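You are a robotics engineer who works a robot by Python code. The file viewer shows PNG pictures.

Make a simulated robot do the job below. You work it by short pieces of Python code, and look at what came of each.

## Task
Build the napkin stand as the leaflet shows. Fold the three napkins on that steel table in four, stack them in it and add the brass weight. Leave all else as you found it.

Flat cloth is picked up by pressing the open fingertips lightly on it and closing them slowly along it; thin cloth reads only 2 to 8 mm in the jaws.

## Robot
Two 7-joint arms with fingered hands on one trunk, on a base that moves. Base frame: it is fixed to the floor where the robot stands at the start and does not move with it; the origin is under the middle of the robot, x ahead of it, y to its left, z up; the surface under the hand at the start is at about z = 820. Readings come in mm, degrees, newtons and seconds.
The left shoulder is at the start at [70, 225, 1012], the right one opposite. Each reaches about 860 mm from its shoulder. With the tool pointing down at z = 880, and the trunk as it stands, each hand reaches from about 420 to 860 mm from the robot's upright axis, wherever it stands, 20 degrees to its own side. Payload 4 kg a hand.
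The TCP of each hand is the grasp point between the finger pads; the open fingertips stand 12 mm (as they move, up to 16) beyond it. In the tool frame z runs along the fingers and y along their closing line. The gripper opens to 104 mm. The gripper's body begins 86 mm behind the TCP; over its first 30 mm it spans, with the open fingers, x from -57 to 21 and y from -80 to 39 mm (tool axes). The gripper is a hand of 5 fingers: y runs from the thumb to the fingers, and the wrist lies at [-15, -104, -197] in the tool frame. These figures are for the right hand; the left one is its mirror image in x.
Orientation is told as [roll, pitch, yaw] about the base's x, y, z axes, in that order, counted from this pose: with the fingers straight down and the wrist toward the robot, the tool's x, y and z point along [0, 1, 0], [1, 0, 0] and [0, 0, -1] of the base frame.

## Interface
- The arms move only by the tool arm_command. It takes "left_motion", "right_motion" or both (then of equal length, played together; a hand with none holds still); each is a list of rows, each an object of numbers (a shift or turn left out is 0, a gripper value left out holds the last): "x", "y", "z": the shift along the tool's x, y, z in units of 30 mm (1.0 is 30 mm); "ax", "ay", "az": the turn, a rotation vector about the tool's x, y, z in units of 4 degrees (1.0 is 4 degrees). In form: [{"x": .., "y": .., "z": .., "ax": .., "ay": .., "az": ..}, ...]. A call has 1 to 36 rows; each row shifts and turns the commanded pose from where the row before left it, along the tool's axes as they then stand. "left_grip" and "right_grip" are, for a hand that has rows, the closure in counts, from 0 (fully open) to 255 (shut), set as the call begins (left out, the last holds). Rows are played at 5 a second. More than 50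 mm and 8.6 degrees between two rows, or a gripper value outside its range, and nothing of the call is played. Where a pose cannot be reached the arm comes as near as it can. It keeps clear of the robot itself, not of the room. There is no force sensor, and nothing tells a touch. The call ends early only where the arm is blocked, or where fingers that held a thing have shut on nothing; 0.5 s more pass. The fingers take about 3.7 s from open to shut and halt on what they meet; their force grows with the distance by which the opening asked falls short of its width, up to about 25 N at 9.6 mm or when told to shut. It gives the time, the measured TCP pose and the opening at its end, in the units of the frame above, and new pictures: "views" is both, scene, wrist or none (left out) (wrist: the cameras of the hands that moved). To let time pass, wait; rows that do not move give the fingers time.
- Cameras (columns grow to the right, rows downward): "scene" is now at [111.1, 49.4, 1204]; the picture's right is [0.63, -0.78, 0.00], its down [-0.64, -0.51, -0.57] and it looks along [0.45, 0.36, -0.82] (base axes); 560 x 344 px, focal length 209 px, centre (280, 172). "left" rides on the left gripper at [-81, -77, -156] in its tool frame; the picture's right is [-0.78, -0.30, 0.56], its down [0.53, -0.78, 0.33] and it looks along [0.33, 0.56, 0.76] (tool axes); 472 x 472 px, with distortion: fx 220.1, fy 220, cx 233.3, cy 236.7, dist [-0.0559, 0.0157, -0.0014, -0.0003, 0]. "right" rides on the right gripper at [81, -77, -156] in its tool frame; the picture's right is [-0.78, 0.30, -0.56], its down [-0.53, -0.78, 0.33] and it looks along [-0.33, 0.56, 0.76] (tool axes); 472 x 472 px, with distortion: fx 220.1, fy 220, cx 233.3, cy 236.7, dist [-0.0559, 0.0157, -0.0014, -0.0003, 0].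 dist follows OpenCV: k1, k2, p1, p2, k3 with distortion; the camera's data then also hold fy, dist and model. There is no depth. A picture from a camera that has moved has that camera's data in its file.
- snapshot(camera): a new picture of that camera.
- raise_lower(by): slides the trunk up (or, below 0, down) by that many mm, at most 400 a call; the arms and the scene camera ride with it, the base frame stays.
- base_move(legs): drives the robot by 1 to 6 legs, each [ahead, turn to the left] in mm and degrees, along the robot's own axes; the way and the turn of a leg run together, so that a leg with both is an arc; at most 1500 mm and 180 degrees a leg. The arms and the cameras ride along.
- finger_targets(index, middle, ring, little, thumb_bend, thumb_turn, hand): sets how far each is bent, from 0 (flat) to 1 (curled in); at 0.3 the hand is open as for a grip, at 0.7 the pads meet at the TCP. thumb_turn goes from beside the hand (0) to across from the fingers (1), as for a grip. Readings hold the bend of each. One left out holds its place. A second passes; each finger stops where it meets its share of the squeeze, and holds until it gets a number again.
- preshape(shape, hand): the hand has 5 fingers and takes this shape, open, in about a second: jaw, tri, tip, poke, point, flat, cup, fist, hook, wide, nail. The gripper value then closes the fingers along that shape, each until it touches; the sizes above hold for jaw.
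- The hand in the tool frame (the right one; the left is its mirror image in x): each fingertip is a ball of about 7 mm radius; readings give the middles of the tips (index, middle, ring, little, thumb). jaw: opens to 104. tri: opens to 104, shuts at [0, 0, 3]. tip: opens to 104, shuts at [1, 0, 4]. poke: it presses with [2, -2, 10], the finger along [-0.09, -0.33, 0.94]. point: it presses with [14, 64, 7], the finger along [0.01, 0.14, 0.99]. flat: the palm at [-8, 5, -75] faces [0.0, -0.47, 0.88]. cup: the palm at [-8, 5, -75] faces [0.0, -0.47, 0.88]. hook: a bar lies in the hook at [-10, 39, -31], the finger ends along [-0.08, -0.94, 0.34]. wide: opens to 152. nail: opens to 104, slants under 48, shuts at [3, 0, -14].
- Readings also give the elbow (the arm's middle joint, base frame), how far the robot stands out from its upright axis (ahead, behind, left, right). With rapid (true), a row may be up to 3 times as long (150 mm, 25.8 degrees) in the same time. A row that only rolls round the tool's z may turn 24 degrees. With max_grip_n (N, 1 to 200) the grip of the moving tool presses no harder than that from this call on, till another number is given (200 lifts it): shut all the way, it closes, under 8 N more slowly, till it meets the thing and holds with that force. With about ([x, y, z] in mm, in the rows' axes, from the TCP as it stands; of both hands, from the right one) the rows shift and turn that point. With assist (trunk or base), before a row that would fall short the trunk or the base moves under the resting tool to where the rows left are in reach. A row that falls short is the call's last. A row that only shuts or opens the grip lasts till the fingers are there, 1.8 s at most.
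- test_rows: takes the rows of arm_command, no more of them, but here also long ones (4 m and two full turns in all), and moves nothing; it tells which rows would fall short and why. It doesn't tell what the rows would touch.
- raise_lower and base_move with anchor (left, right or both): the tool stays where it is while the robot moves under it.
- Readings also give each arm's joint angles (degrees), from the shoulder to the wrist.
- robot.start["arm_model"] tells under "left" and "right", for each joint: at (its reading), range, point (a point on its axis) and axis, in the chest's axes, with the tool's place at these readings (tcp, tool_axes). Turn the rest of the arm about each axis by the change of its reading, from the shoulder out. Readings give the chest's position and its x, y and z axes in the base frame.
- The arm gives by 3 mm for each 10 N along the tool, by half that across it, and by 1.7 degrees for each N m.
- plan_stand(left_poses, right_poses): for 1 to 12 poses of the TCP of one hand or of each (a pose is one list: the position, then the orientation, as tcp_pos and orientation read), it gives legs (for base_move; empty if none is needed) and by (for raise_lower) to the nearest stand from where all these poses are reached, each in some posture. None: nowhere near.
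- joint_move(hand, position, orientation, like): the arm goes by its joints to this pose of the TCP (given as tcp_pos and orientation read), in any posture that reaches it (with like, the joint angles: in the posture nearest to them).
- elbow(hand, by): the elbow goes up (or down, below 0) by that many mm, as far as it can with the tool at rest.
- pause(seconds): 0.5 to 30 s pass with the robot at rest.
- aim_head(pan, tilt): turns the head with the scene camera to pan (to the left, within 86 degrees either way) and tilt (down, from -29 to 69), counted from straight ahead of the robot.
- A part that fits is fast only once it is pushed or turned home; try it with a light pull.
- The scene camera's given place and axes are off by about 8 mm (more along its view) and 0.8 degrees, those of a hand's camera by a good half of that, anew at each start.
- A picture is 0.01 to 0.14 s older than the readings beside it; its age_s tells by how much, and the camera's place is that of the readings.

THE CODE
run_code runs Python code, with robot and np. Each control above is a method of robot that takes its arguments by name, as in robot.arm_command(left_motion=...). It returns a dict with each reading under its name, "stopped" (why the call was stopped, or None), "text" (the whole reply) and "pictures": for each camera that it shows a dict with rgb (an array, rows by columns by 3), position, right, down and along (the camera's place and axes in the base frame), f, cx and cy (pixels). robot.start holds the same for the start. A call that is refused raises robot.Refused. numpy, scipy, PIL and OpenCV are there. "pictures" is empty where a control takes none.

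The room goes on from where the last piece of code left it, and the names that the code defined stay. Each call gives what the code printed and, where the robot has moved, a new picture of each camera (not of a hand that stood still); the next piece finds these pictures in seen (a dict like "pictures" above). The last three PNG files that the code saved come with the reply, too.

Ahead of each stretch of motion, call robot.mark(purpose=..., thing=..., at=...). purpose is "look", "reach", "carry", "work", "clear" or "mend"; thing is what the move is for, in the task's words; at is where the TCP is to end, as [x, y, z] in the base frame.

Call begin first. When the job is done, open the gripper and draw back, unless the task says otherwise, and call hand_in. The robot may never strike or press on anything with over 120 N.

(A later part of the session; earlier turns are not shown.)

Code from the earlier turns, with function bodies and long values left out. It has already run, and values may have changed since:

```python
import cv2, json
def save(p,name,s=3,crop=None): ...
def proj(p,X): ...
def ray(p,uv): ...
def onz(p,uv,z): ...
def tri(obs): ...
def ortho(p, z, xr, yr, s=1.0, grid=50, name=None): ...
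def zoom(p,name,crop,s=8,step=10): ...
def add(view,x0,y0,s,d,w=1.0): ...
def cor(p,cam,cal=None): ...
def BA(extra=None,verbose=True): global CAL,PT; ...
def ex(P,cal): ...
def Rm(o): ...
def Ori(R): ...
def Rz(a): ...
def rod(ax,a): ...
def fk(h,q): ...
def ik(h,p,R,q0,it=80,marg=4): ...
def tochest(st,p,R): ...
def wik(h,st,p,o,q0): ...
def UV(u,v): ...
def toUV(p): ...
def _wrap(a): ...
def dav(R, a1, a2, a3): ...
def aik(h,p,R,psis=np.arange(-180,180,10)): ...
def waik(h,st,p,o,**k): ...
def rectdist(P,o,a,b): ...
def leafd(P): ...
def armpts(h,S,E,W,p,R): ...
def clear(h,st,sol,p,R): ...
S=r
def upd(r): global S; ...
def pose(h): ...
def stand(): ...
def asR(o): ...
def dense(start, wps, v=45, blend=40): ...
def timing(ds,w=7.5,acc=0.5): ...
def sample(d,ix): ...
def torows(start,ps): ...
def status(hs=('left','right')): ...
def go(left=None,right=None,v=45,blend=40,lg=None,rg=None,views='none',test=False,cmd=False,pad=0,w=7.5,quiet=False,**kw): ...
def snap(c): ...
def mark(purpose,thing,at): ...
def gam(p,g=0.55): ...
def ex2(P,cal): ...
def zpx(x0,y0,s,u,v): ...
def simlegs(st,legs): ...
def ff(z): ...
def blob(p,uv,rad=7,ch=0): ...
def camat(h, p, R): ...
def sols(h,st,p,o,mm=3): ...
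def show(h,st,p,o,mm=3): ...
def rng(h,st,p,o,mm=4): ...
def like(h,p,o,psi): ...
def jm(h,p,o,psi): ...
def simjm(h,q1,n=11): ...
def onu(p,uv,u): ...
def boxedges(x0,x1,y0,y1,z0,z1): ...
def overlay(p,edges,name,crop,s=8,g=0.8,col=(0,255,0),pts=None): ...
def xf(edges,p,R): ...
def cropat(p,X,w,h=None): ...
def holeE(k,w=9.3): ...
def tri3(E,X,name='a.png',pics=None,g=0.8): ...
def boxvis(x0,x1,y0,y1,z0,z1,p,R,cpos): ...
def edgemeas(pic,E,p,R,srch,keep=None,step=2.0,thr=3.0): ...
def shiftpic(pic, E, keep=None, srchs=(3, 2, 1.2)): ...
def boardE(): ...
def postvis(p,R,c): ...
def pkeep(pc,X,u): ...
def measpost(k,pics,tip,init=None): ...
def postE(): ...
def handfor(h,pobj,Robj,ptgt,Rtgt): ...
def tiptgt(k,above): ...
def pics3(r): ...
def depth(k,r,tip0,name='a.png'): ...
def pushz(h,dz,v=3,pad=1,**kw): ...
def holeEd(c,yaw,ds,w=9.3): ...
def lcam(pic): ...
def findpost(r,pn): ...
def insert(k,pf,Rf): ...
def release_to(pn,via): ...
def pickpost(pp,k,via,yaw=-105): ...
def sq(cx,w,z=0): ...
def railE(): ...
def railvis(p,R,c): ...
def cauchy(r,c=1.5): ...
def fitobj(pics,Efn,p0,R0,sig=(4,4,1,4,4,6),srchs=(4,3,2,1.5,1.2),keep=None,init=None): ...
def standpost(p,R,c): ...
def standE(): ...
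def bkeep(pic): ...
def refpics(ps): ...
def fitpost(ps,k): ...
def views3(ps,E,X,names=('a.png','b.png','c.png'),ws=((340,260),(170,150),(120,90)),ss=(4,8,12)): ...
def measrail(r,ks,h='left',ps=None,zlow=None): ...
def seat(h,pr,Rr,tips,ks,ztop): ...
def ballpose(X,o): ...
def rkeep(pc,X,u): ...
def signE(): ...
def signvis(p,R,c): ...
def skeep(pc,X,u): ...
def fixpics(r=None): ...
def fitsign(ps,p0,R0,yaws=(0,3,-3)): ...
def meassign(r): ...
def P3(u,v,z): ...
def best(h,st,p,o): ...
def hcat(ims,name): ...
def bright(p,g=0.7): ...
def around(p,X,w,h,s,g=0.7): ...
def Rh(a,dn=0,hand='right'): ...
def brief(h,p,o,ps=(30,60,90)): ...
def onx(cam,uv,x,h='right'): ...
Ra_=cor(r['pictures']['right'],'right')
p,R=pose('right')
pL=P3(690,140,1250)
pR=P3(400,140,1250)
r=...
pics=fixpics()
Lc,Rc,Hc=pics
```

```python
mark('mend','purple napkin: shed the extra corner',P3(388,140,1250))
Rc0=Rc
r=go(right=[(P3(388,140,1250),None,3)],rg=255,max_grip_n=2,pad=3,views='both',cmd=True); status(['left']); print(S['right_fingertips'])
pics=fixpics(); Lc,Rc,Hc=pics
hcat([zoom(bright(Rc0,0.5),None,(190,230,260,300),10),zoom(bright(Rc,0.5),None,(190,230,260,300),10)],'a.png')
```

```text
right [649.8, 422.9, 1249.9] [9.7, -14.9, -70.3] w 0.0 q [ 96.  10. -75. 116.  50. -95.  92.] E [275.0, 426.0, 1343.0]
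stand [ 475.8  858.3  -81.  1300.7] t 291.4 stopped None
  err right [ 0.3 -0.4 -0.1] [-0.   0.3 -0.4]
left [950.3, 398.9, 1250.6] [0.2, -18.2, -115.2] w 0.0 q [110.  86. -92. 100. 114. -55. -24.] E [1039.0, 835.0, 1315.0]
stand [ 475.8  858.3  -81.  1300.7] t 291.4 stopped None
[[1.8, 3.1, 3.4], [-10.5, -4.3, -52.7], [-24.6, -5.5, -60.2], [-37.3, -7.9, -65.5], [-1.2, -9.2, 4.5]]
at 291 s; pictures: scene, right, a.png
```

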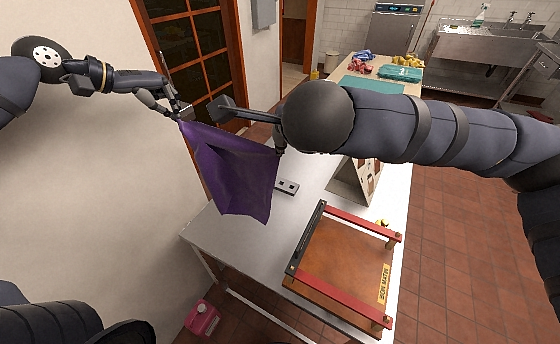

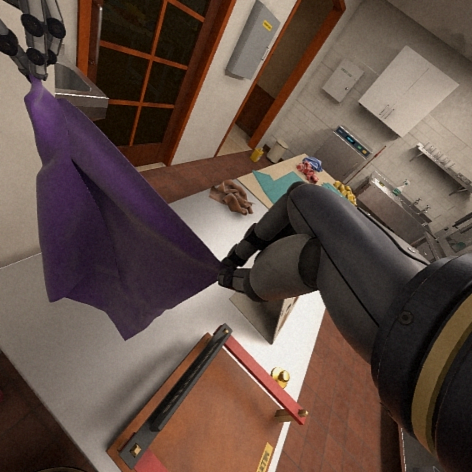

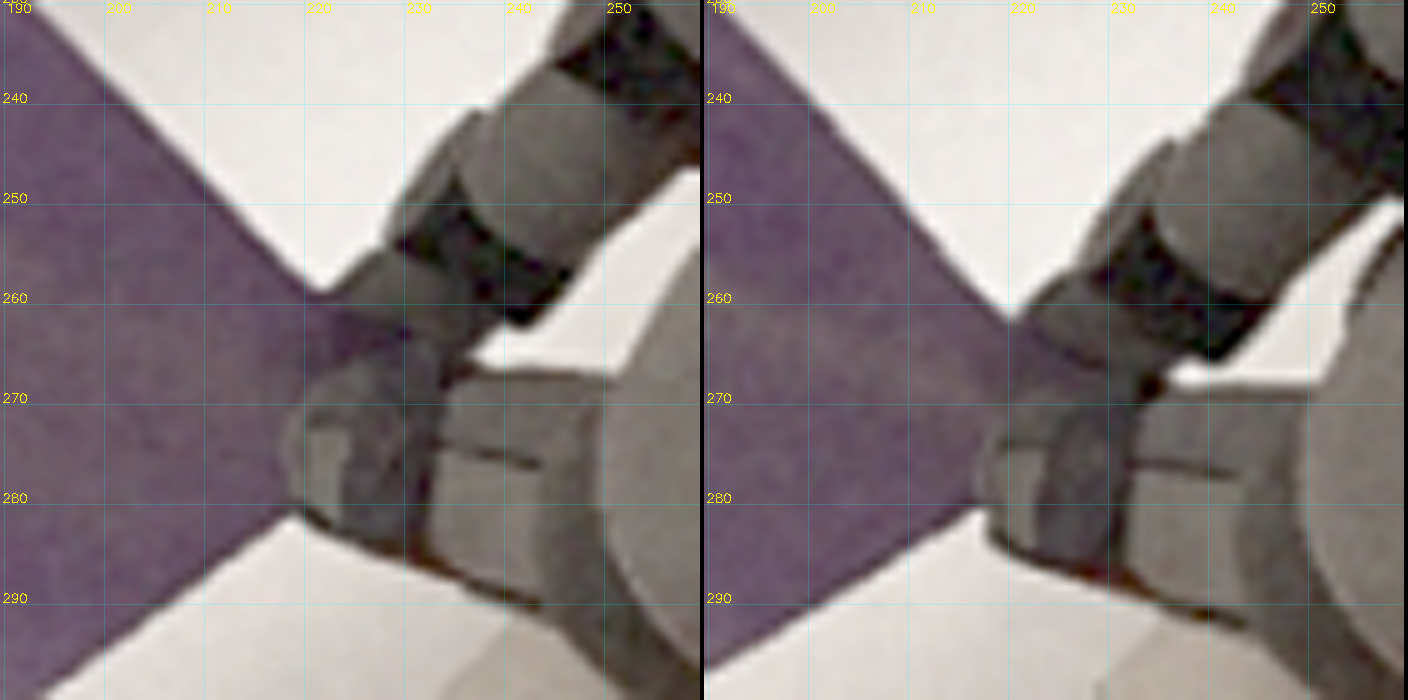

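```python
Rc0=Rc
r=go(right=[(P3(376,140,1250),None,3)],pad=3,views='both',cmd=True); status(['left']); print(S['right_fingertips'],S['left_fingertips'])
pics=fixpics(); Lc,Rc,Hc=pics
hcat([zoom(bright(Rc,0.5),None,(0,40,250,360),3,20),zoom(bright(Lc,0.5),None,(220,0,472,350),3,20)],'a.png')
```

```text
right [638.0, 423.6, 1249.8] [9.7, -14.9, -70.3] w 0.0 q [ 96.  12. -74. 119.  51. -96.  92.] E [265.0, 426.0, 1341.0]
stand [ 475.7  858.3  -81.  1300.7] t 293.5 stopped None
  err right [ 0.4 -0.7 -0.2] [-0.   0.3 -0.4]
left [950.1, 398.9, 1250.7] [0.2, -18.2, -115.2] w 0.0 q [110.  86. -92. 100. 114. -55. -23.] E [1039.0, 835.0, 1315.0]
stand [ 475.7  858.3  -81.  1300.7] t 293.5 stopped None
[[1.7, 3.2, 4.4], [-10.5, -4.3, -52.7], [-24.6, -5.5, -60.2], [-37.3, -7.9, -65.5], [-0.8, -7.3, 3.6]] [[-9.3, 3.2, 4.5], [9.4, 2.5, 4.9], [25.0, -4.3, -65.4], [37.0, -5.3, -71.0], [-0.1, -5.8, 4.1]]
at 295 s; pictures: scene, right, a.png
```

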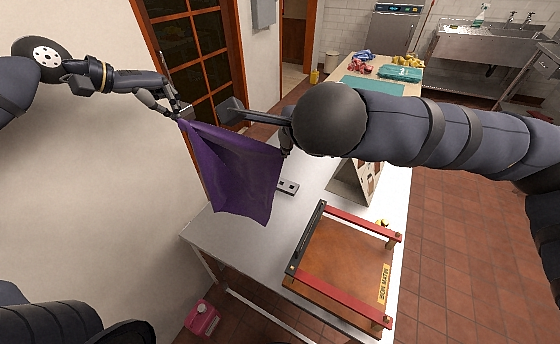

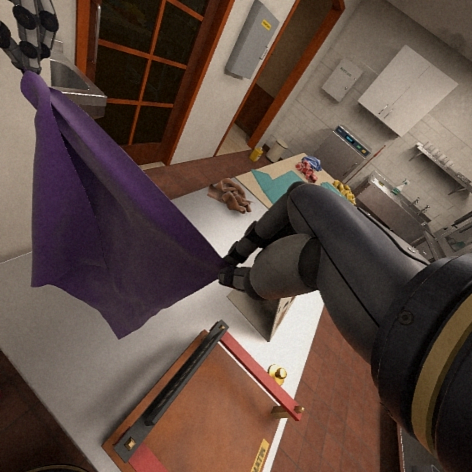

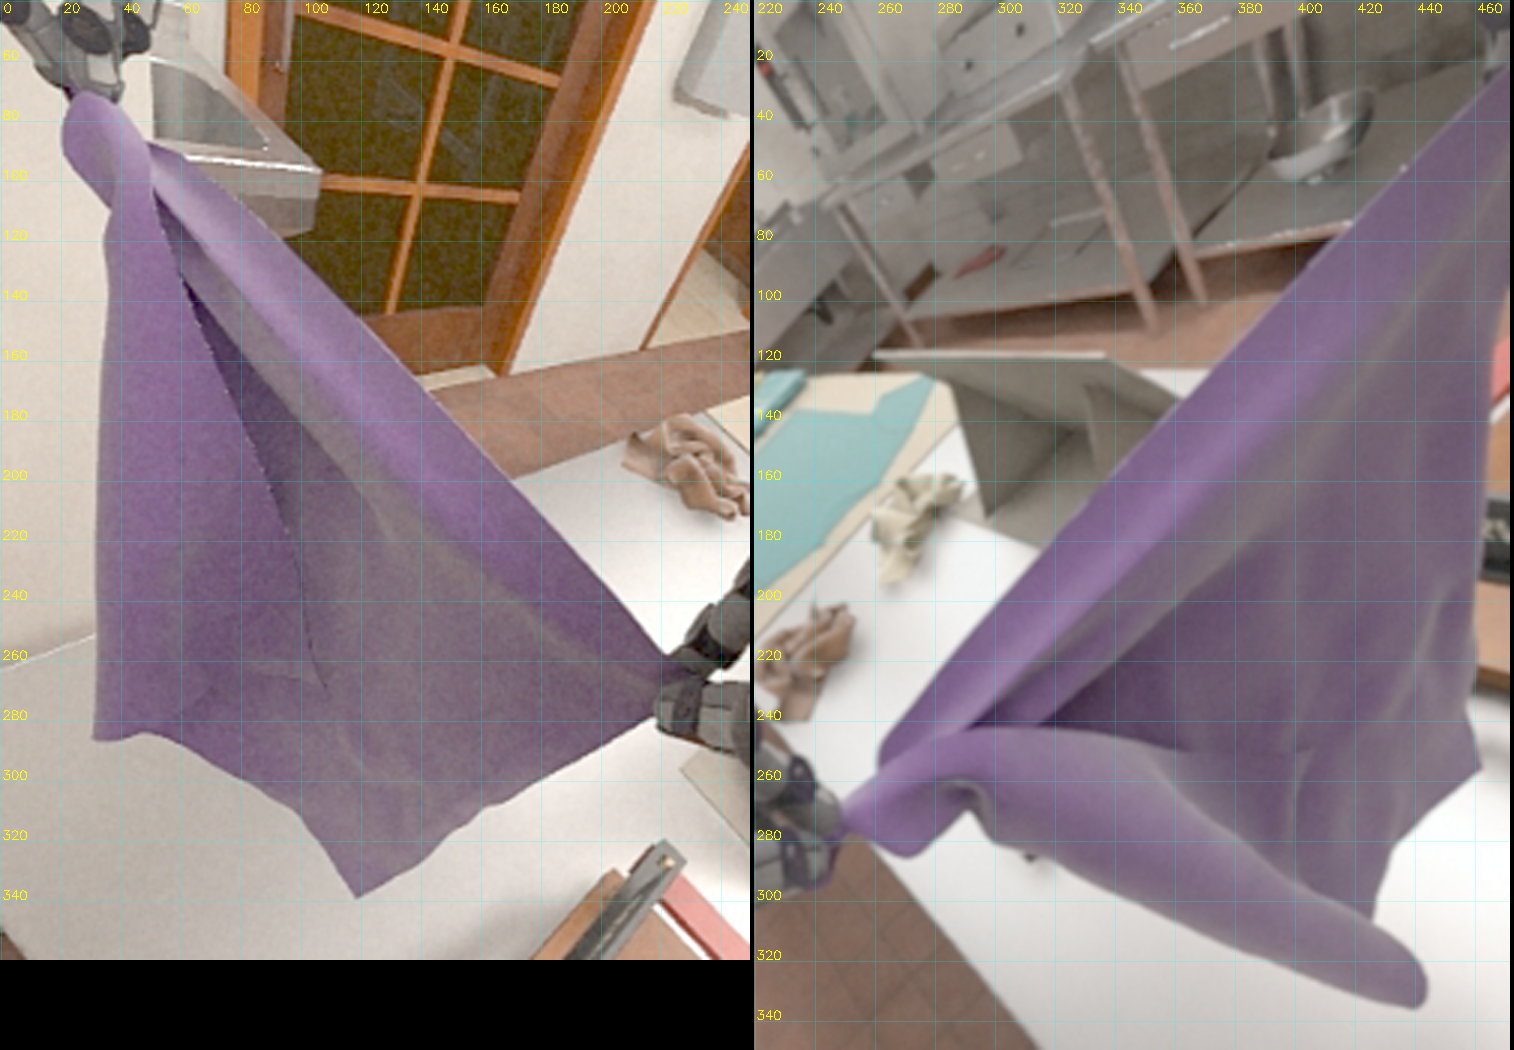

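```python
for obs in ([(Rc,(108,270)),(Lc,(408,250))],[(Rc,(33,287)),(Lc,(443,332))],[(Rc,(119,339)),(Lc,(462,256))]):
    X,e=tri(obs); print(X.round(),toUV(X[:2]).round(),e)
st=stand()
for u,v,z,yw,pt in ((660,80,1250,-185,0),(660,80,1250,-200,0),(640,60,1250,-205,5),(640,60,1250,-200,15),(690,30,850,-160,0),(690,30,850,-180,10),(690,260,980,-160,0),(690,260,980,-140,0)):
    print((u,v,z,yw,pt),best('left',st,P3(u,v,z),[0,pt,yw]))
for u,v,z,yw,pt in ((385,220,1250,-60,-15),(385,30,845,-70,0),(385,260,980,-70,0),(385,0,1170,-70,0),(385,0,1170,-55,-10)):
    print((u,v,z,yw,pt),best('right',st,P3(u,v,z),[10,pt,yw]))
```

```text
[ 773.  410. 1043.] [512. 143.] [array([-1.07,  0.84]), array([-1.38, -0.81])]
[837. 482. 986.] [570.  67.] [array([-0.8 ,  0.47]), array([-0.99, -0.65])]
[695. 434. 925.] [433. 126.] [array([-0.31,  0.29]), array([-0.47, -0.22])]
(660, 80, 1250, -185, 0) d=522 70:31 90:31
(660, 80, 1250, -200, 0) d=536 90:39 110:39
(640, 60, 1250, -205, 5) d=500 90:47 110:70
(640, 60, 1250, -200, 15) d=473 80:41 100:58
(690, 30, 850, -160, 0) d=525 20:4 40:4 60:4 80:4 100:4 120:4
(690, 30, 850, -180, 10) d=517 30:36 50:36 70:36 90:36 110:36 130:36
(690, 260, 980, -160, 0) d=633 -20:4 0:4 20:4 40:4 60:4 80:4 100:4 120:4
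(690, 260, 980, -140, 0) d=598 -20:21 0:21 20:21 40:21 60:21 80:21 100:21 120:21
(385, 220, 1250, -60, -15) d=413 10 30 50 70 90 110 130 150
(385, 30, 845, -70, 0) d=430 -20 0 20 40 60 80 100 120
(385, 260, 980, -70, 0) d=487 0 20 40 60 80 100 120 140
(385, 0, 1170, -70, 0) d=336 80 100 120 140 160
(385, 0, 1170, -55, -10) d=298 70 90 110 130 150 170
at 295 s; pictures: none, as the robot has not moved
```

```python
pL=P3(642,60,1250); pR=P3(385,220,1250)
mark('work','purple napkin: unwind it',pL)
r=go(left=[(P3(668,100,1250),[0,-3,-158]),(pL,[0,6,-200])],right=[(P3(380,180,1250),[10,-15,-65]),(pR,[10,-15,-60])],v=30,pad=4,views='both',max_grip_n=8,lg=255,rg=255)
pics=fixpics(); Lc,Rc,Hc=pics
print(toUV(np.array(S['left_elbow'][:2])))
save(bright(Hc,0.7),'a.png',4,crop=(130,70,350,270))
```

```text
left [909.3, 482.3, 1250.2] [-0.2, 5.6, 159.8] w 0.0 q [ 113.   66.  -93.   85.  131. -110.  -88.] E [1020.0, 731.0, 1358.0]
right [639.9, 344.7, 1249.9] [10.4, -14.9, -60.1] w 0.0 q [ 93.  19. -73. 107.  54. -76.  70.] E [224.0, 427.0, 1321.0]
stand [ 475.6  858.2  -81.  1300. ] t 298.2 stopped None
  err left [ 0.2 -0.4  0.2] [ 0.3  0.3 -0.2]
  err right [-0.2  0.9 -0.1] [ 0.3 -0.3  0. ]
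[ 732.61 -196.39]
at 299 s; pictures: scene, right, left, a.png
```

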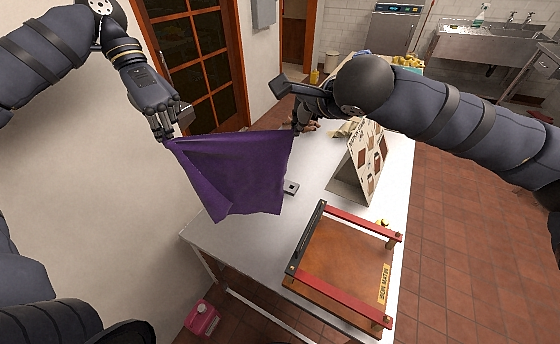

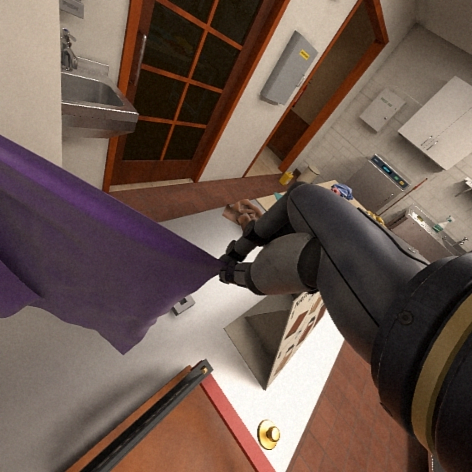

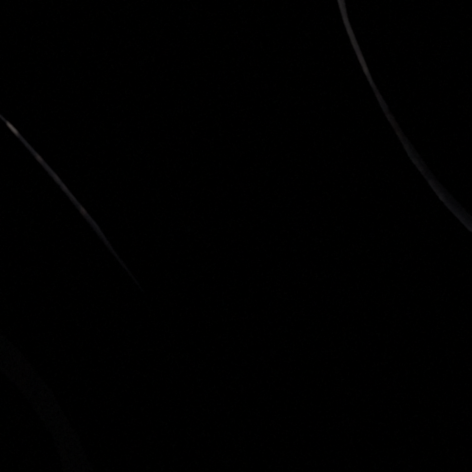

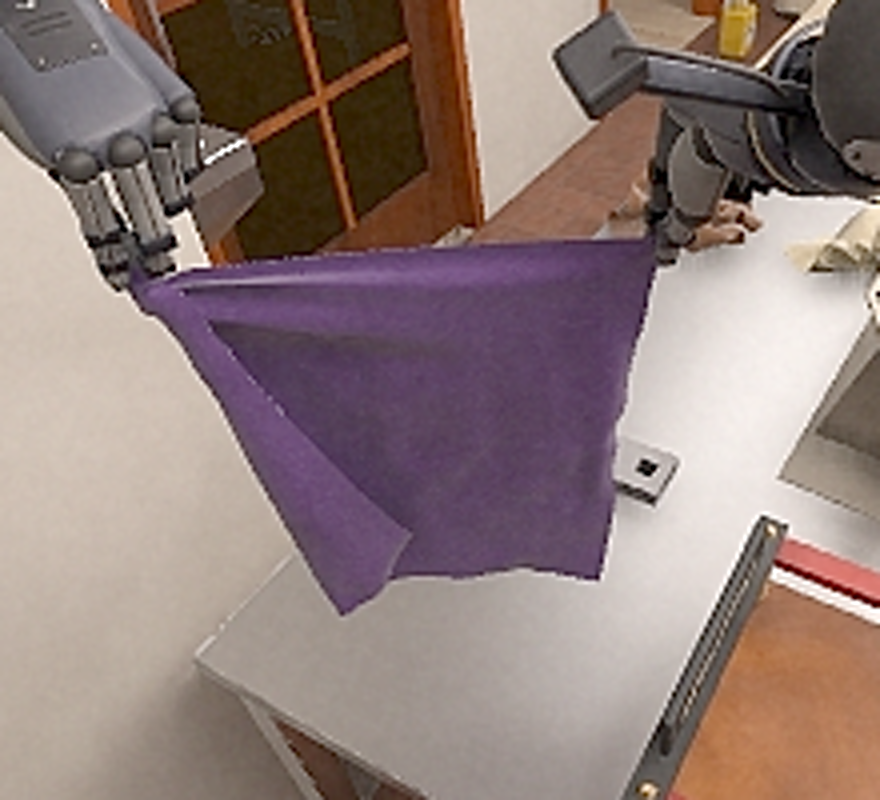

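```python
LW=[(P3(685,-12,1200),[0,8,-190]),(P3(688,-12,1090),[0,8,-185])]
RW=[(P3(385,0,1200),[10,-5,-52]),(P3(385,-12,1090),[10,-3,-55])]
go(left=LW,right=RW,v=35,test=True)
for h,W in (('left',LW),('right',RW)):
    for p,o in W: print(h,best(h,stand(),p,o))
for cz in (1300,1250):
  s2=stand().copy(); s2[3]=cz
  for h,u,v,z,o in (('left',688,110,1040,[0,5,-170]),('left',688,220,945,[0,-5,-140]),('left',688,315,865,[0,-15,-120]),('left',700,310,832,[0,0,-95]),('right',385,220,945,[5,-5,-68]),('right',385,320,845,[0,-10,-75])):
    print(cz,h,(u,v,z),best(h,s2,P3(u,v,z),o))
```

```text
rows 11 TEST: every row is in reach
left fingertips at the last pose, as now bent (base frame): [[960.0, 561.0, 1086.0], [956.0, 543.0, 1085.0], [953.0, 527.0, 1156.0], [954.0, 515.0, 1162.0], [966.0, 549.0, 1088.0]]
right fingertips at the last pose, as now bent (base frame): [[665.0, 574.0, 1086.0], [639.0, 569.0, 1146.0], [625.0, 560.0, 1150.0], [614.0, 553.0, 1152.0], [655.0, 578.0, 1085.0]]
left d=453 80:32
left d=440 70:32 90:32
right d=318 70 90 110 130 150 170
right d=311 50 70 90 110 130 150
1300 left (688, 110, 1040) d=517 50:20 70:20 90:20 110:20
1300 left (688, 220, 945) d=577 -20:11 0:11 20:11 40:11 60:11 80:11 100:11 120:11
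1300 left (688, 315, 865) d=631 -20:29 0:29 20:29 40:29 60:29 80:29 100:29 150:29
1300 left (700, 310, 832) d=620 -20:74 0:74 20:74 40:74 60:74 80:74 100:74 120:74
1300 right (385, 220, 945) d=464 -10 10 30 50 70 90 110 130
1300 right (385, 320, 845) d=569 -10 10 30 50 70 90 110 130
1250 left (688, 110, 1040) d=514 50:20 70:20 90:20 110:20
1250 left (688, 220, 945) d=564 -20:11 0:11 20:11 40:11 60:11 80:11 100:11 120:11
1250 left (688, 315, 865) d=611 -20:29 0:29 20:29 40:29 60:29 80:29 100:29
1250 left (700, 310, 832) d=600 -20:74 0:74 20:74 40:74 60:74 80:74 100:74 120:74 140:74
1250 right (385, 220, 945) d=448 0 20 40 60 80 100 120 140
1250 right (385, 320, 845) d=546 0 20 40 60 80 100 120 140
at 299 s; pictures: scene
```

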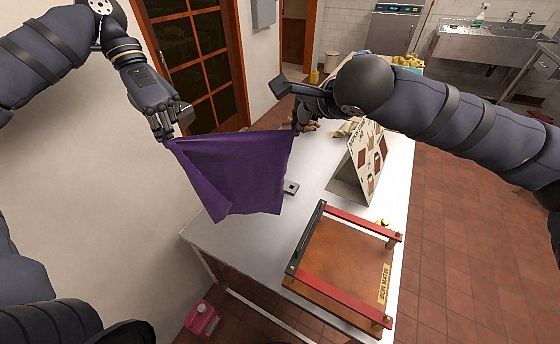

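```python
mark('work','purple napkin: lay it flat',P3(385,318,845))
LW=[(P3(684,-22,1205),[0,9,-190]),(P3(686,-22,1100),[0,10,-185])]
RW=[(P3(385,-15,1205),[10,-3,-52]),(P3(385,-22,1100),[10,-3,-55])]
r=go(left=LW,right=RW,v=35,blend=25,pad=2,views='scene')
if r:
    Ha=cor(r['pictures']['scene'],'scene')
    LW=[(P3(688,105,1035),[0,10,-172]),(P3(688,215,940),[0,6,-145])]
    RW=[(P3(385,105,1035),[8,-4,-62]),(P3(385,215,940),[5,-5,-68])]
    r=go(left=LW,right=RW,v=25,pad=1,views='both')
    pics=fixpics(); Lc,Rc,Hc=pics
    hcat([zoom(bright(Ha,0.7),None,(120,130,320,320),3,20),zoom(bright(Hc,0.7),None,(140,120,340,310),3,20)],'a.png')
```

```text
left [960.1, 561.3, 1100.4] [0.0, 10.1, 174.9] w 0.0 q [100.  89. -99. 104. 118. -91. -89.] E [1038.0, 851.0, 1303.0]
right [658.5, 584.8, 1098.7] [9.7, -2.9, -54.6] w 0.0 q [ 85.   0. -91. 130.  45. -92. 104.] E [333.0, 432.0, 1275.0]
stand [ 475.4  858.1  -81.  1301.2] t 301.8 stopped None
  err left [0.5 0.4 0.4] [-0.  -0.1 -0.1]
  err right [-1.  -0.3 -1.3] [-0.1  0.3  0.4]
left [943.3, 324.6, 940.3] [0.3, 6.1, -144.6] w 0.0 q [  81.   52. -105.   58.  129.  -54.  -73.] E [986.0, 648.0, 1261.0]
right [639.9, 348.2, 940.8] [5.3, -5.3, -68.3] w 0.0 q [  75.   12. -104.   95.   29.  -64.   92.] E [265.0, 436.0, 1210.0]
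stand [ 475.7  858.7  -81.  1300.4] t 305.9 stopped None
  err left [0.8 0.1 0.3] [-0.2 -0.3  0.4]
  err right [-0.6 -0.6  0.8] [-0.2 -0.4 -0.3]
at 307 s; pictures: scene, right, left, a.png
```

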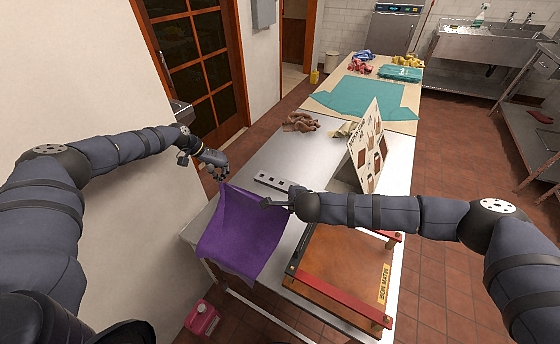

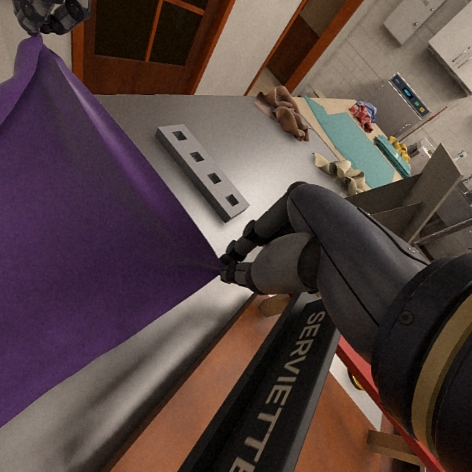

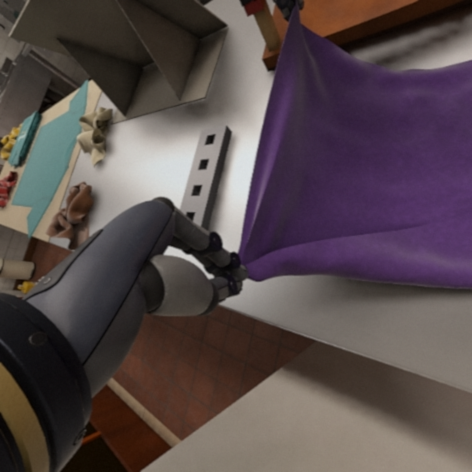

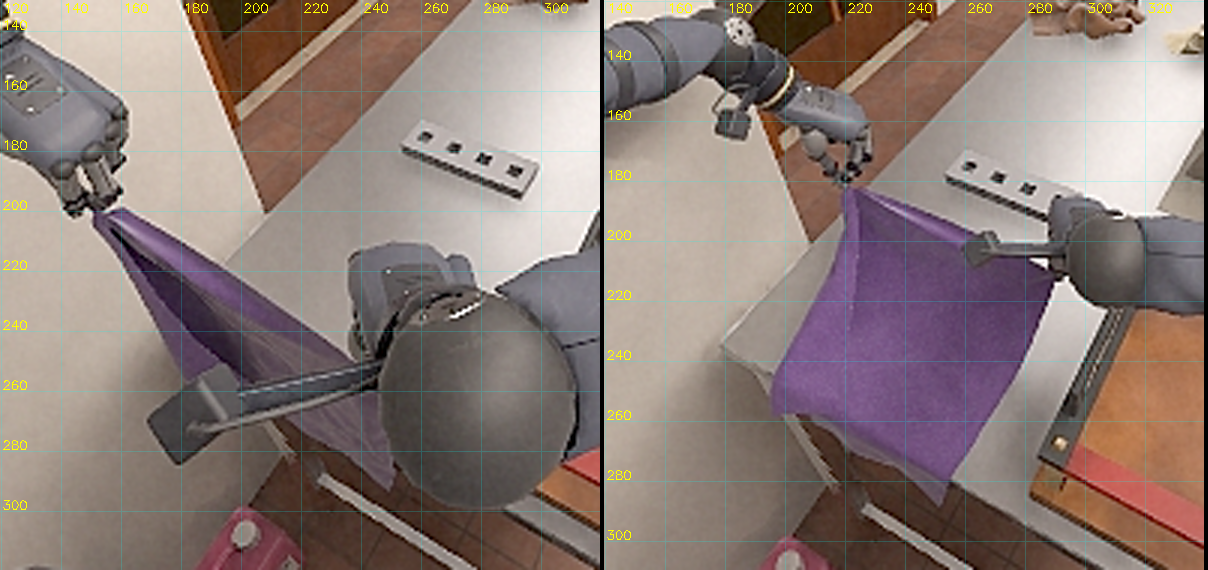

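```python
LW=[(P3(688,275,900),[0,-6,-130]),(P3(688,322,868),[0,-20,-118])]
RW=[(P3(385,275,890),[3,-7,-72]),(P3(385,322,842),[0,-10,-75])]
r=go(left=LW,right=RW,v=20,pad=1,views='none')
if r:
    mark('work','purple napkin: free the twisted corner',P3(690,315,890))
    r=go(left=[(P3(688,322,870),None,0.7)],lg=150,pad=6,views='both',max_grip_n=200)
    pics=fixpics(); Lc,Rc,Hc=pics
def topv(p,z=822,ur=(300,780),vr=(-80,440),s=1.8,grid=50,g=0.7):
    us=np.arange(ur[1],ur[0],-1/s); vs=np.arange(vr[1],vr[0],-1/s)
    VV,UU=np.meshgrid(vs,us,indexing='ij')
    o=np.array(UV(0,0)[:2]); a=np.array(UV(1,0)[:2])-o; b=np.array(UV(0,1)[:2])-o
    Pw=np.c_[o+UU.ravel()[:,None]*a+VV.ravel()[:,None]*b,np.full(UU.size,z)]
    uv=proj(p,Pw).astype(np.float32); zz=(Pw-p['position'])@p['along']
    uv[zz<0.35*np.linalg.norm(Pw-p['position'],axis=1)]=-10
    uv=uv.reshape(len(vs),len(us),2)
    im=cv2.remap(bright(p,g)['rgb'],uv[...,0],uv[...,1],cv2.INTER_CUBIC)
    if grid:
        ov=im.copy(); U=np.arange(np.ceil(ur[0]/grid)*grid,ur[1],grid); V_=np.arange(np.ceil(vr[0]/grid)*grid,vr[1],grid)
        for u in U: x=int(round((ur[1]-u)*s)); cv2.line(ov,(x,0),(x,im.shape[0]),(0,255,255),1)
        for v in V_: y=int(round((vr[1]-v)*s)); cv2.line(ov,(0,y),(im.shape[1],y),(0,255,255),1)
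        im=cv2.addWeighted(im,0.75,ov,0.25,0)
        for u in U: cv2.putText(im,'%d'%u,(int((ur[1]-u)*s)+2,12),0,0.42,(255,255,0),1)
        for v in V_: cv2.putText(im,'%d'%v,(2,int((vr[1]-v)*s)-2),0,0.42,(255,255,0),1)
    return im
hcat([topv(Hc,s=1.5),topv(Lc,s=1.5)],'a.png')
```

```text
left [934.3, 218.2, 867.9] [0.1, -20.1, -118.3] w 0.0 q [ 55.  34. -65.  27. 139. -43. -90.] E [914.0, 617.0, 1146.0]
right [632.1, 242.6, 842.0] [-0.2, -9.7, -74.7] w 0.0 q [  66.    2. -107.   61.   22.  -51.   91.] E [321.0, 460.0, 1160.0]
stand [ 475.9  858.9  -81.  1300.6] t 309.3 stopped None
  err left [ 0.3  0.3 -0.1] [-0.1 -0.  -0.3]
  err right [0.2 0.4 0. ] [0.2 0.3 0.3]
left [934.3, 217.3, 869.5] [0.1, -20.0, -118.3] w 42.9 q [ 55.  34. -65.  27. 139. -42. -89.] E [915.0, 617.0, 1146.0]
stand [ 475.8  858.2  -81.  1300.6] t 312.4 stopped None
  err left [ 0.3 -0.6 -0.5] [ 0.1 -0.  -0. ]
at 312 s; pictures: scene, right, left, a.png
```

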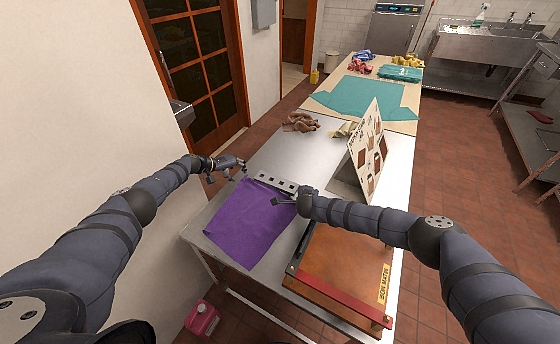

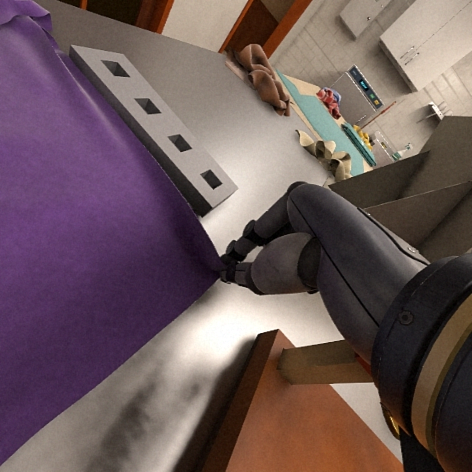

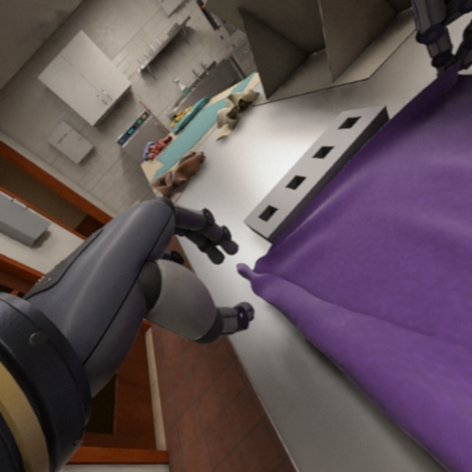

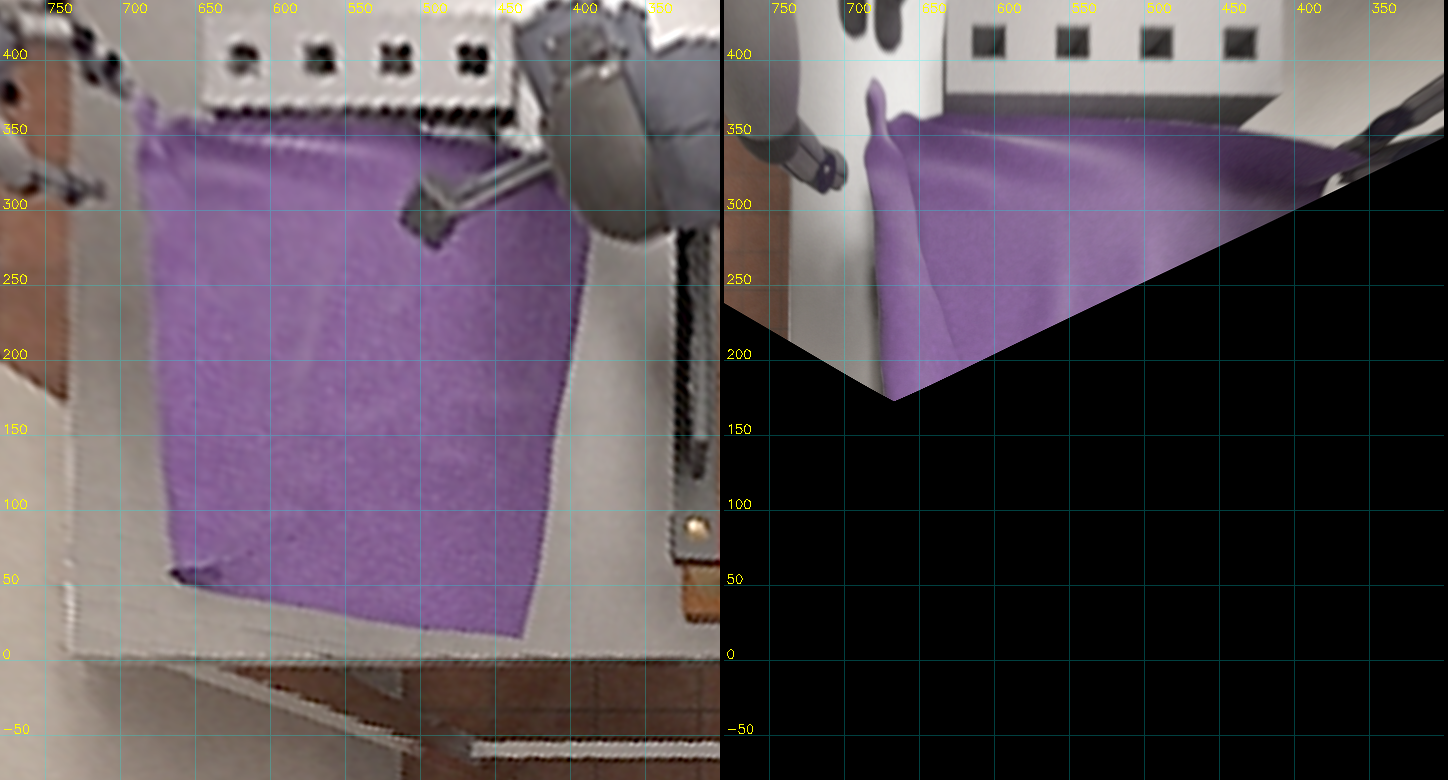

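```python
hcat([zoom(bright(Lc,0.6),None,(215,235,315,335),8),zoom(bright(Rc,0.6),None,(0,0,90,90),7)],'a.png')
hcat([zoom(bright(Hc,0.6),None,(195,160,275,260),10)],'b.png')
print(Lc['position'],toUV(Lc['position'][:2]))
```

```text
[919.28 368.24 989.56] [661.31 173.29]
at 312 s; pictures: a.png, b.png
```

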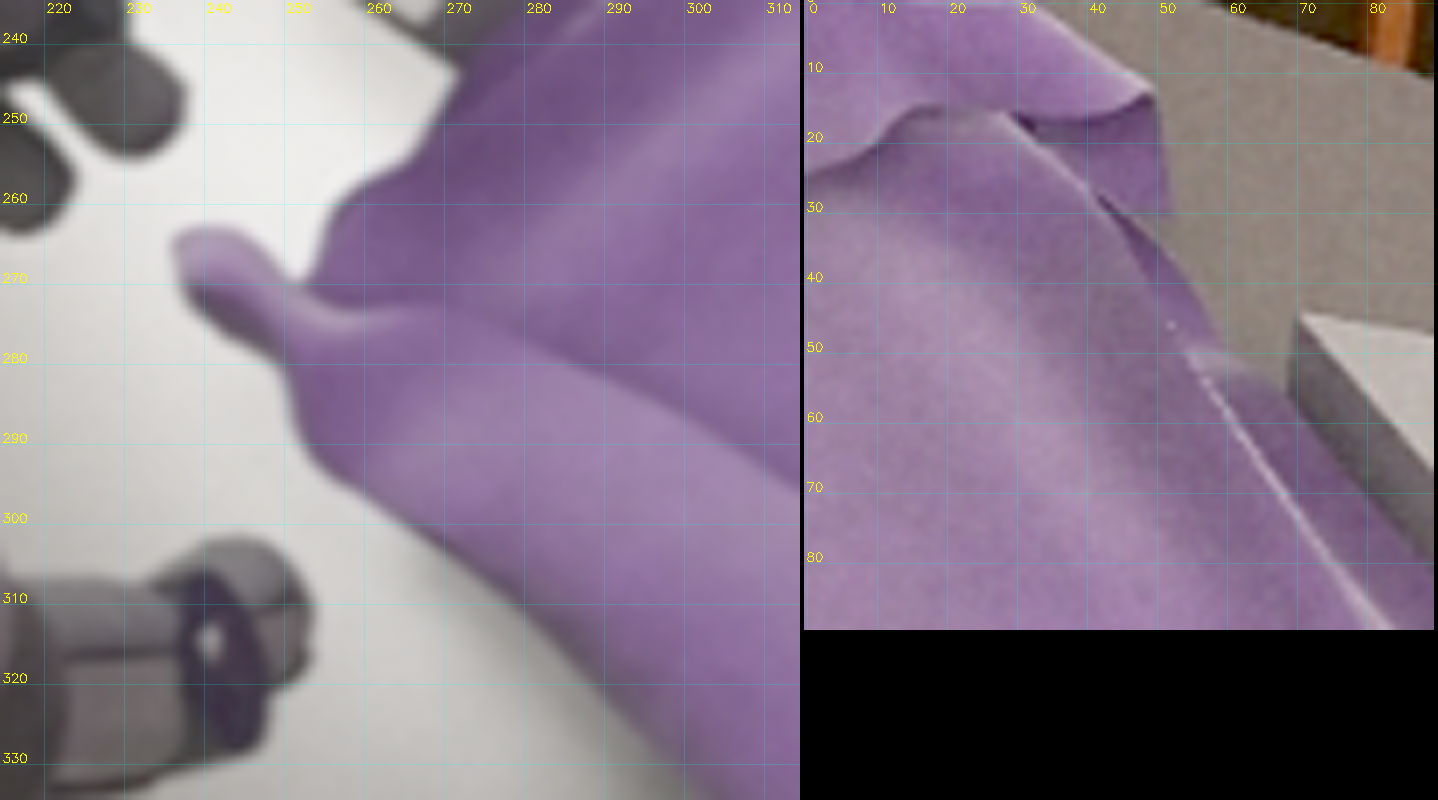

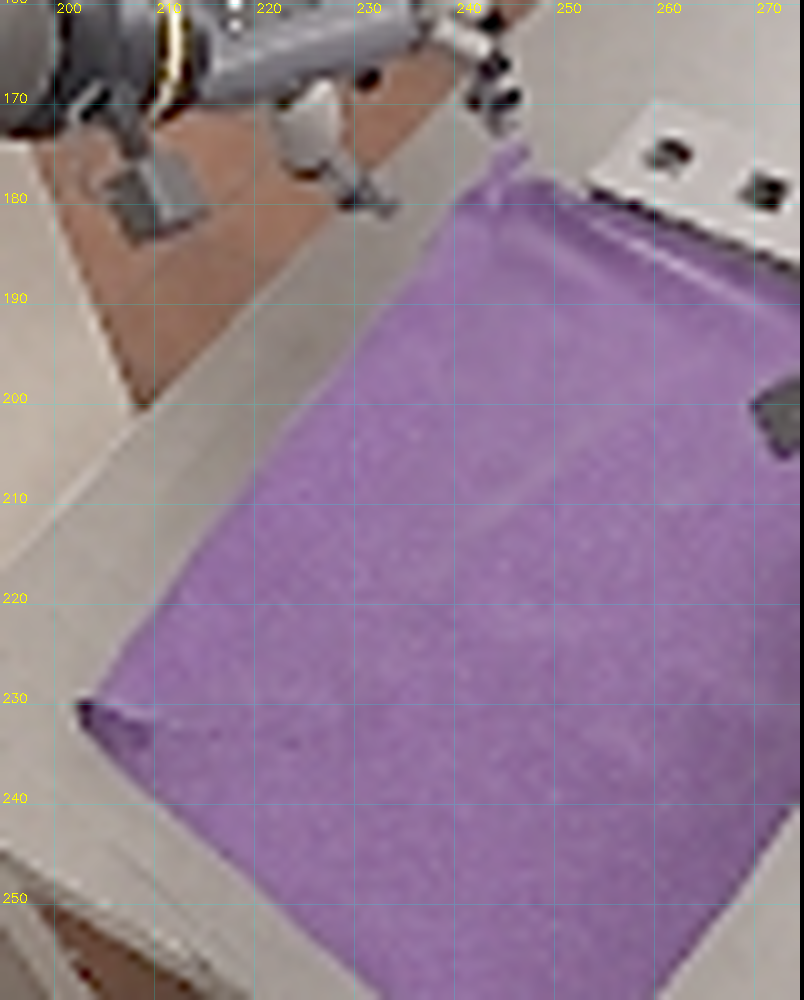

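```python
def T(obs):
    X,e=tri(obs); q=toUV(X[:2]); print('u,v,z',q.round(1),X[2].round(1),[x.tolist() for x in e]); return X
T([(Rc,(49,12)),(Lc,(238,264))]); T([(Rc,(49,12)),(Hc,(246.5,174.5))])
for z in (821,826,831): X=np.ravel(onz(Rc,(51,30),z)); print(z,toUV(X[:2]).round(),proj(Lc,X).round())
T([(Rc,(15,15)),(Lc,(268,273))]); T([(Rc,(28,16)),(Lc,(253,272))])
print(toUV(Rc['position'][:2]),Rc['position'][2])
for uv in [(203,230),(223,234),(209,231.5),(249.5,271)]:
    X=np.ravel(onz(Hc,uv,823)); print(uv,toUV(X[:2]).round())
```

```text
u,v,z [677.6 370.1] 835.6 [[-0.68, 0.68], [-0.6, -0.55]]
u,v,z [670. 362.] 839.9 [[-4.07, -0.4], [0.49, -0.47]]
821 [678. 373.] [[244. 269.]]
826 [670. 367.] [[248. 264.]]
831 [661. 362.] [[253. 258.]]
u,v,z [662.4 332.4] 832.7 [[-3.39, 2.28], [-2.56, -2.34]]
u,v,z [672.4 349.3] 830.2 [[-1.15, 0.95], [-0.95, -0.86]]
[421.   192.31] 976.9487383471248
(203, 230) [663.  58.]
(223, 234) [588.  80.]
(209, 231.5) [640.  64.]
(249.5, 271) [431.  16.]
at 312 s; pictures: none, as the robot has not moved
```

```python
mark('reach','purple napkin: the folded-over corner',P3(600,100,834))
r=go(left=[(P3(660,220,915),[0,-10,-110]),(P3(608,100,895),[0,0,-100])],lg=60,v=40,views='none')
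r=upd(robot.preshape(shape='tip',hand='left'))
r=go(left=[(P3(603,95,872),[0,0,-100],3)],lg=192,pad=6,views='wrist'); print(S['left_fingertips'])
Lc=lcam(r['pictures']['left'])
hcat([topv(Lc,823,(540,700),(20,170),6,10,0.8)],'a.png')
```

```text
left [871.7, 445.4, 896.2] [-0.2, 0.1, -100.0] w 81.0 q [  69.   74. -105.  110.   40.  -28.   46.] E [1033.0, 776.0, 1258.0]
stand [ 475.9  858.2  -81.  1301. ] t 314.6 stopped None
  err left [-0.3 -0.2  1.2] [0.1 0.2 0. ]
left [867.0, 450.7, 872.2] [-0.2, 0.1, -100.0] w 25.4 q [  64.   73. -104.  108.   34.  -26.   51.] E [1030.0, 771.0, 1246.0]
stand [ 475.8  858.3  -81.  1301. ] t 319.5 stopped None
  err left [-0.4 -0.2  0.2] [0.1 0.2 0. ]
[[0.1, 19.6, 3.5], [9.4, -3.1, -47.3], [24.8, -6.7, -55.1], [35.8, -9.4, -61.3], [0.7, -20.9, 2.8]]
at 320 s; pictures: scene, left, a.png
```

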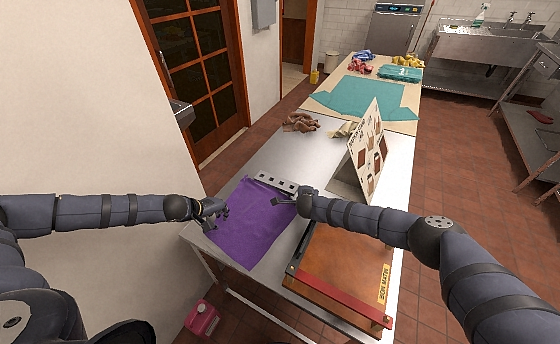

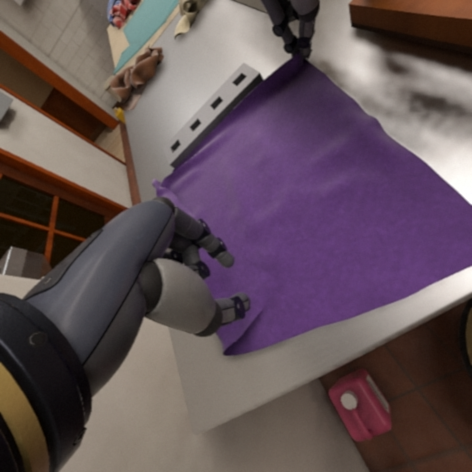

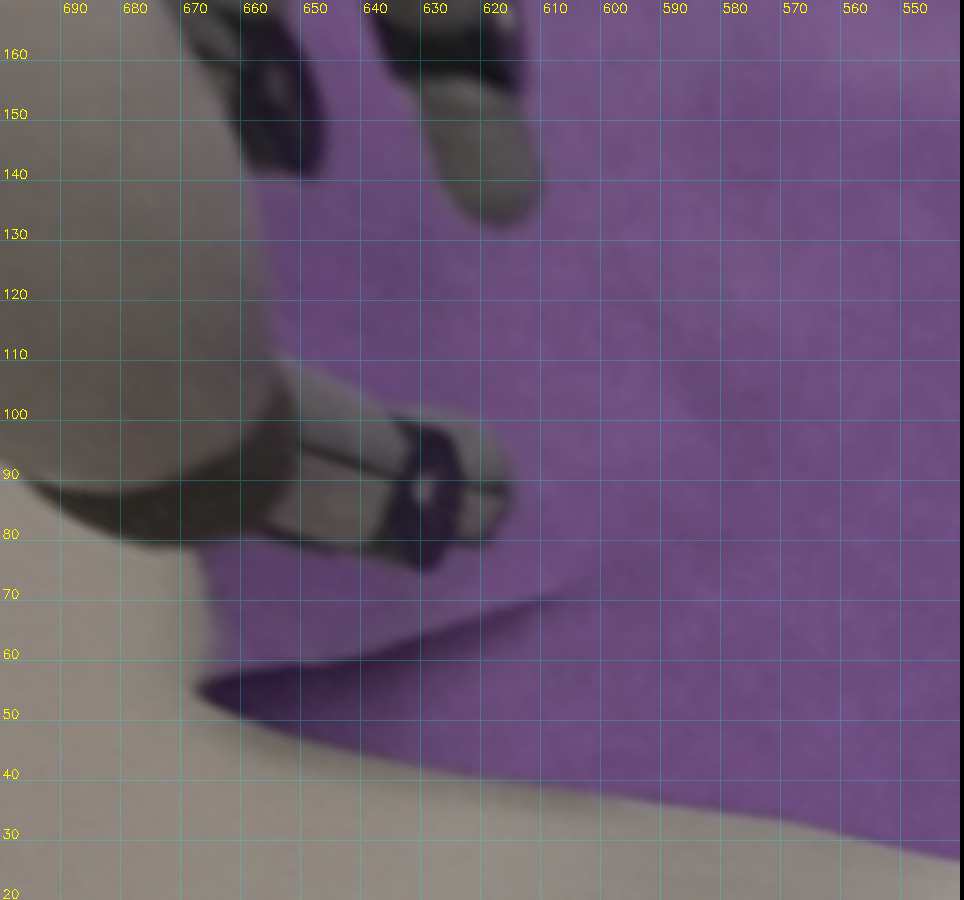

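```python
def avgsnap(c,n=4):
    ps=[snap(c) for i in range(n)]; q=dict(ps[0]); q['rgb']=np.mean([p['rgb'].astype(float) for p in ps],0).round().astype(np.uint8); return q
def enh(im,sig=14,k=6):
    g=im.astype(np.float32).mean(2); g=cv2.GaussianBlur(g,(0,0),1.5); d=(g-cv2.GaussianBlur(g,(0,0),sig))*k+128
    return np.dstack([np.clip(d,0,255).astype(np.uint8)]*3)
La=lcam(avgsnap('left',6)); Ha=cor(avgsnap('scene',6),'scene')
def gridv(im,ur,vr,s,grid):
    im=im.copy()
    for u in np.arange(np.ceil(ur[0]/grid)*grid,ur[1],grid):
        x=int((ur[1]-u)*s); cv2.putText(im,'%d'%u,(x+2,12),0,0.42,(255,255,0),1)
        for v in np.arange(np.ceil(vr[0]/grid)*grid,vr[1],grid): cv2.circle(im,(x,int((vr[1]-v)*s)),1,(255,0,0),-1)
    for v in np.arange(np.ceil(vr[0]/grid)*grid,vr[1],grid): cv2.putText(im,'%d'%v,(2,int((vr[1]-v)*s)-2),0,0.42,(255,255,0),1)
    return im
ur,vr=(530,700),(20,300)
hcat([gridv(enh(topv(p,823,ur,vr,3.5,0),14,14),ur,vr,3.5,20) for p in (La,Ha)],'a.png')
```

```text
at 320 s; pictures: a.png
```

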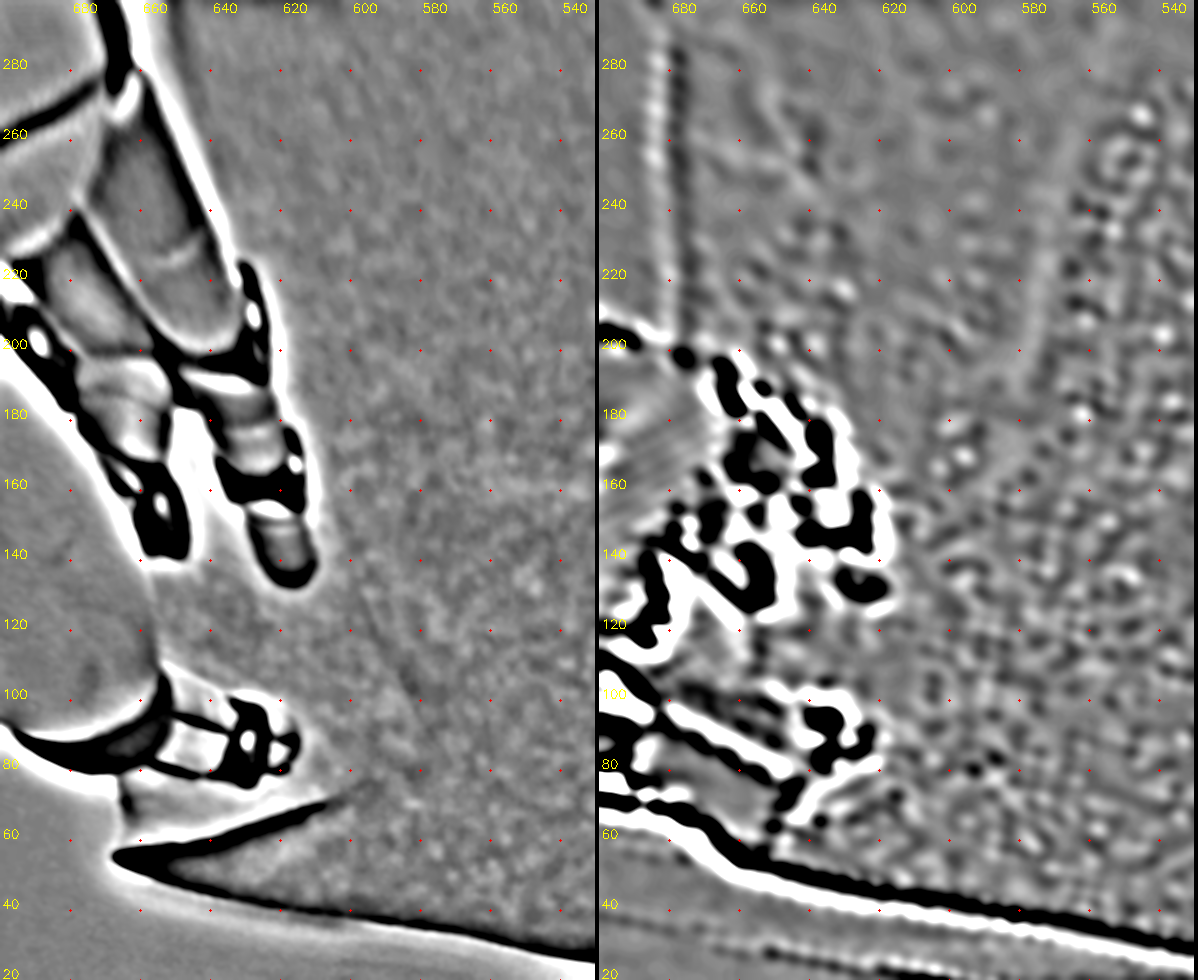

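```python
p=P3(594,105,833.5)
r=go(left=[(p+[0,0,12],[0,0,-72],15),(p,None,4)],blend=5,pad=1,views='wrist',cmd=True)
L1=lcam(r['pictures']['left'])
r=upd(robot.arm_command(left_motion=[{'x':0}]*7,left_grip=255,max_grip_n=7,views='wrist')); status(['left']); print(S['left_fingertips'])
L2=lcam(r['pictures']['left'])
mark('work','purple napkin: open its flap',P3(745,80,850))
r=go(left=[(p+[8,0,38],None,12)],pad=1,views='both',cmd=True)
L3_=lcam(r['pictures']['left'])
hcat([zoom(bright(x,0.7),None,(190,220,310,360),4,20) for x in (L1,L2,L3_)],'a.png')
```

```text
left [857.6, 441.7, 833.8] [-0.2, 0.2, -71.8] w 25.4 q [ 52.  64. -96. 108.  14. -50.  90.] E [1012.0, 743.0, 1198.0]
stand [ 475.8  858.3  -81.  1300.7] t 321.5 stopped None
  err left [-0.1 -0.   0.3] [0.1 0.3 0.2]
left [857.5, 441.5, 835.0] [-0.2, 0.1, -71.8] w 0.0 q [ 52.  64. -95. 108.  14. -50.  90.] E [1012.0, 743.0, 1199.0]
stand [ 475.5  858.5  -81.  1300.7] t 324.4 stopped None
[[-2.3, 6.2, 4.7], [9.1, -2.1, -58.3], [25.6, -4.6, -64.8], [37.0, -6.5, -70.3], [-0.3, -6.7, 5.1]]
left [865.2, 441.7, 871.5] [-0.2, 0.2, -71.8] w 0.0 q [ 55.  68. -94. 113.  20. -52.  85.] E [1021.0, 755.0, 1218.0]
stand [ 475.8  858.2  -81.  1300.7] t 325.9 stopped None
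  err left [-0.5 -0.   0. ] [0.1 0.3 0.2]
at 326 s; pictures: scene, left, a.png
```

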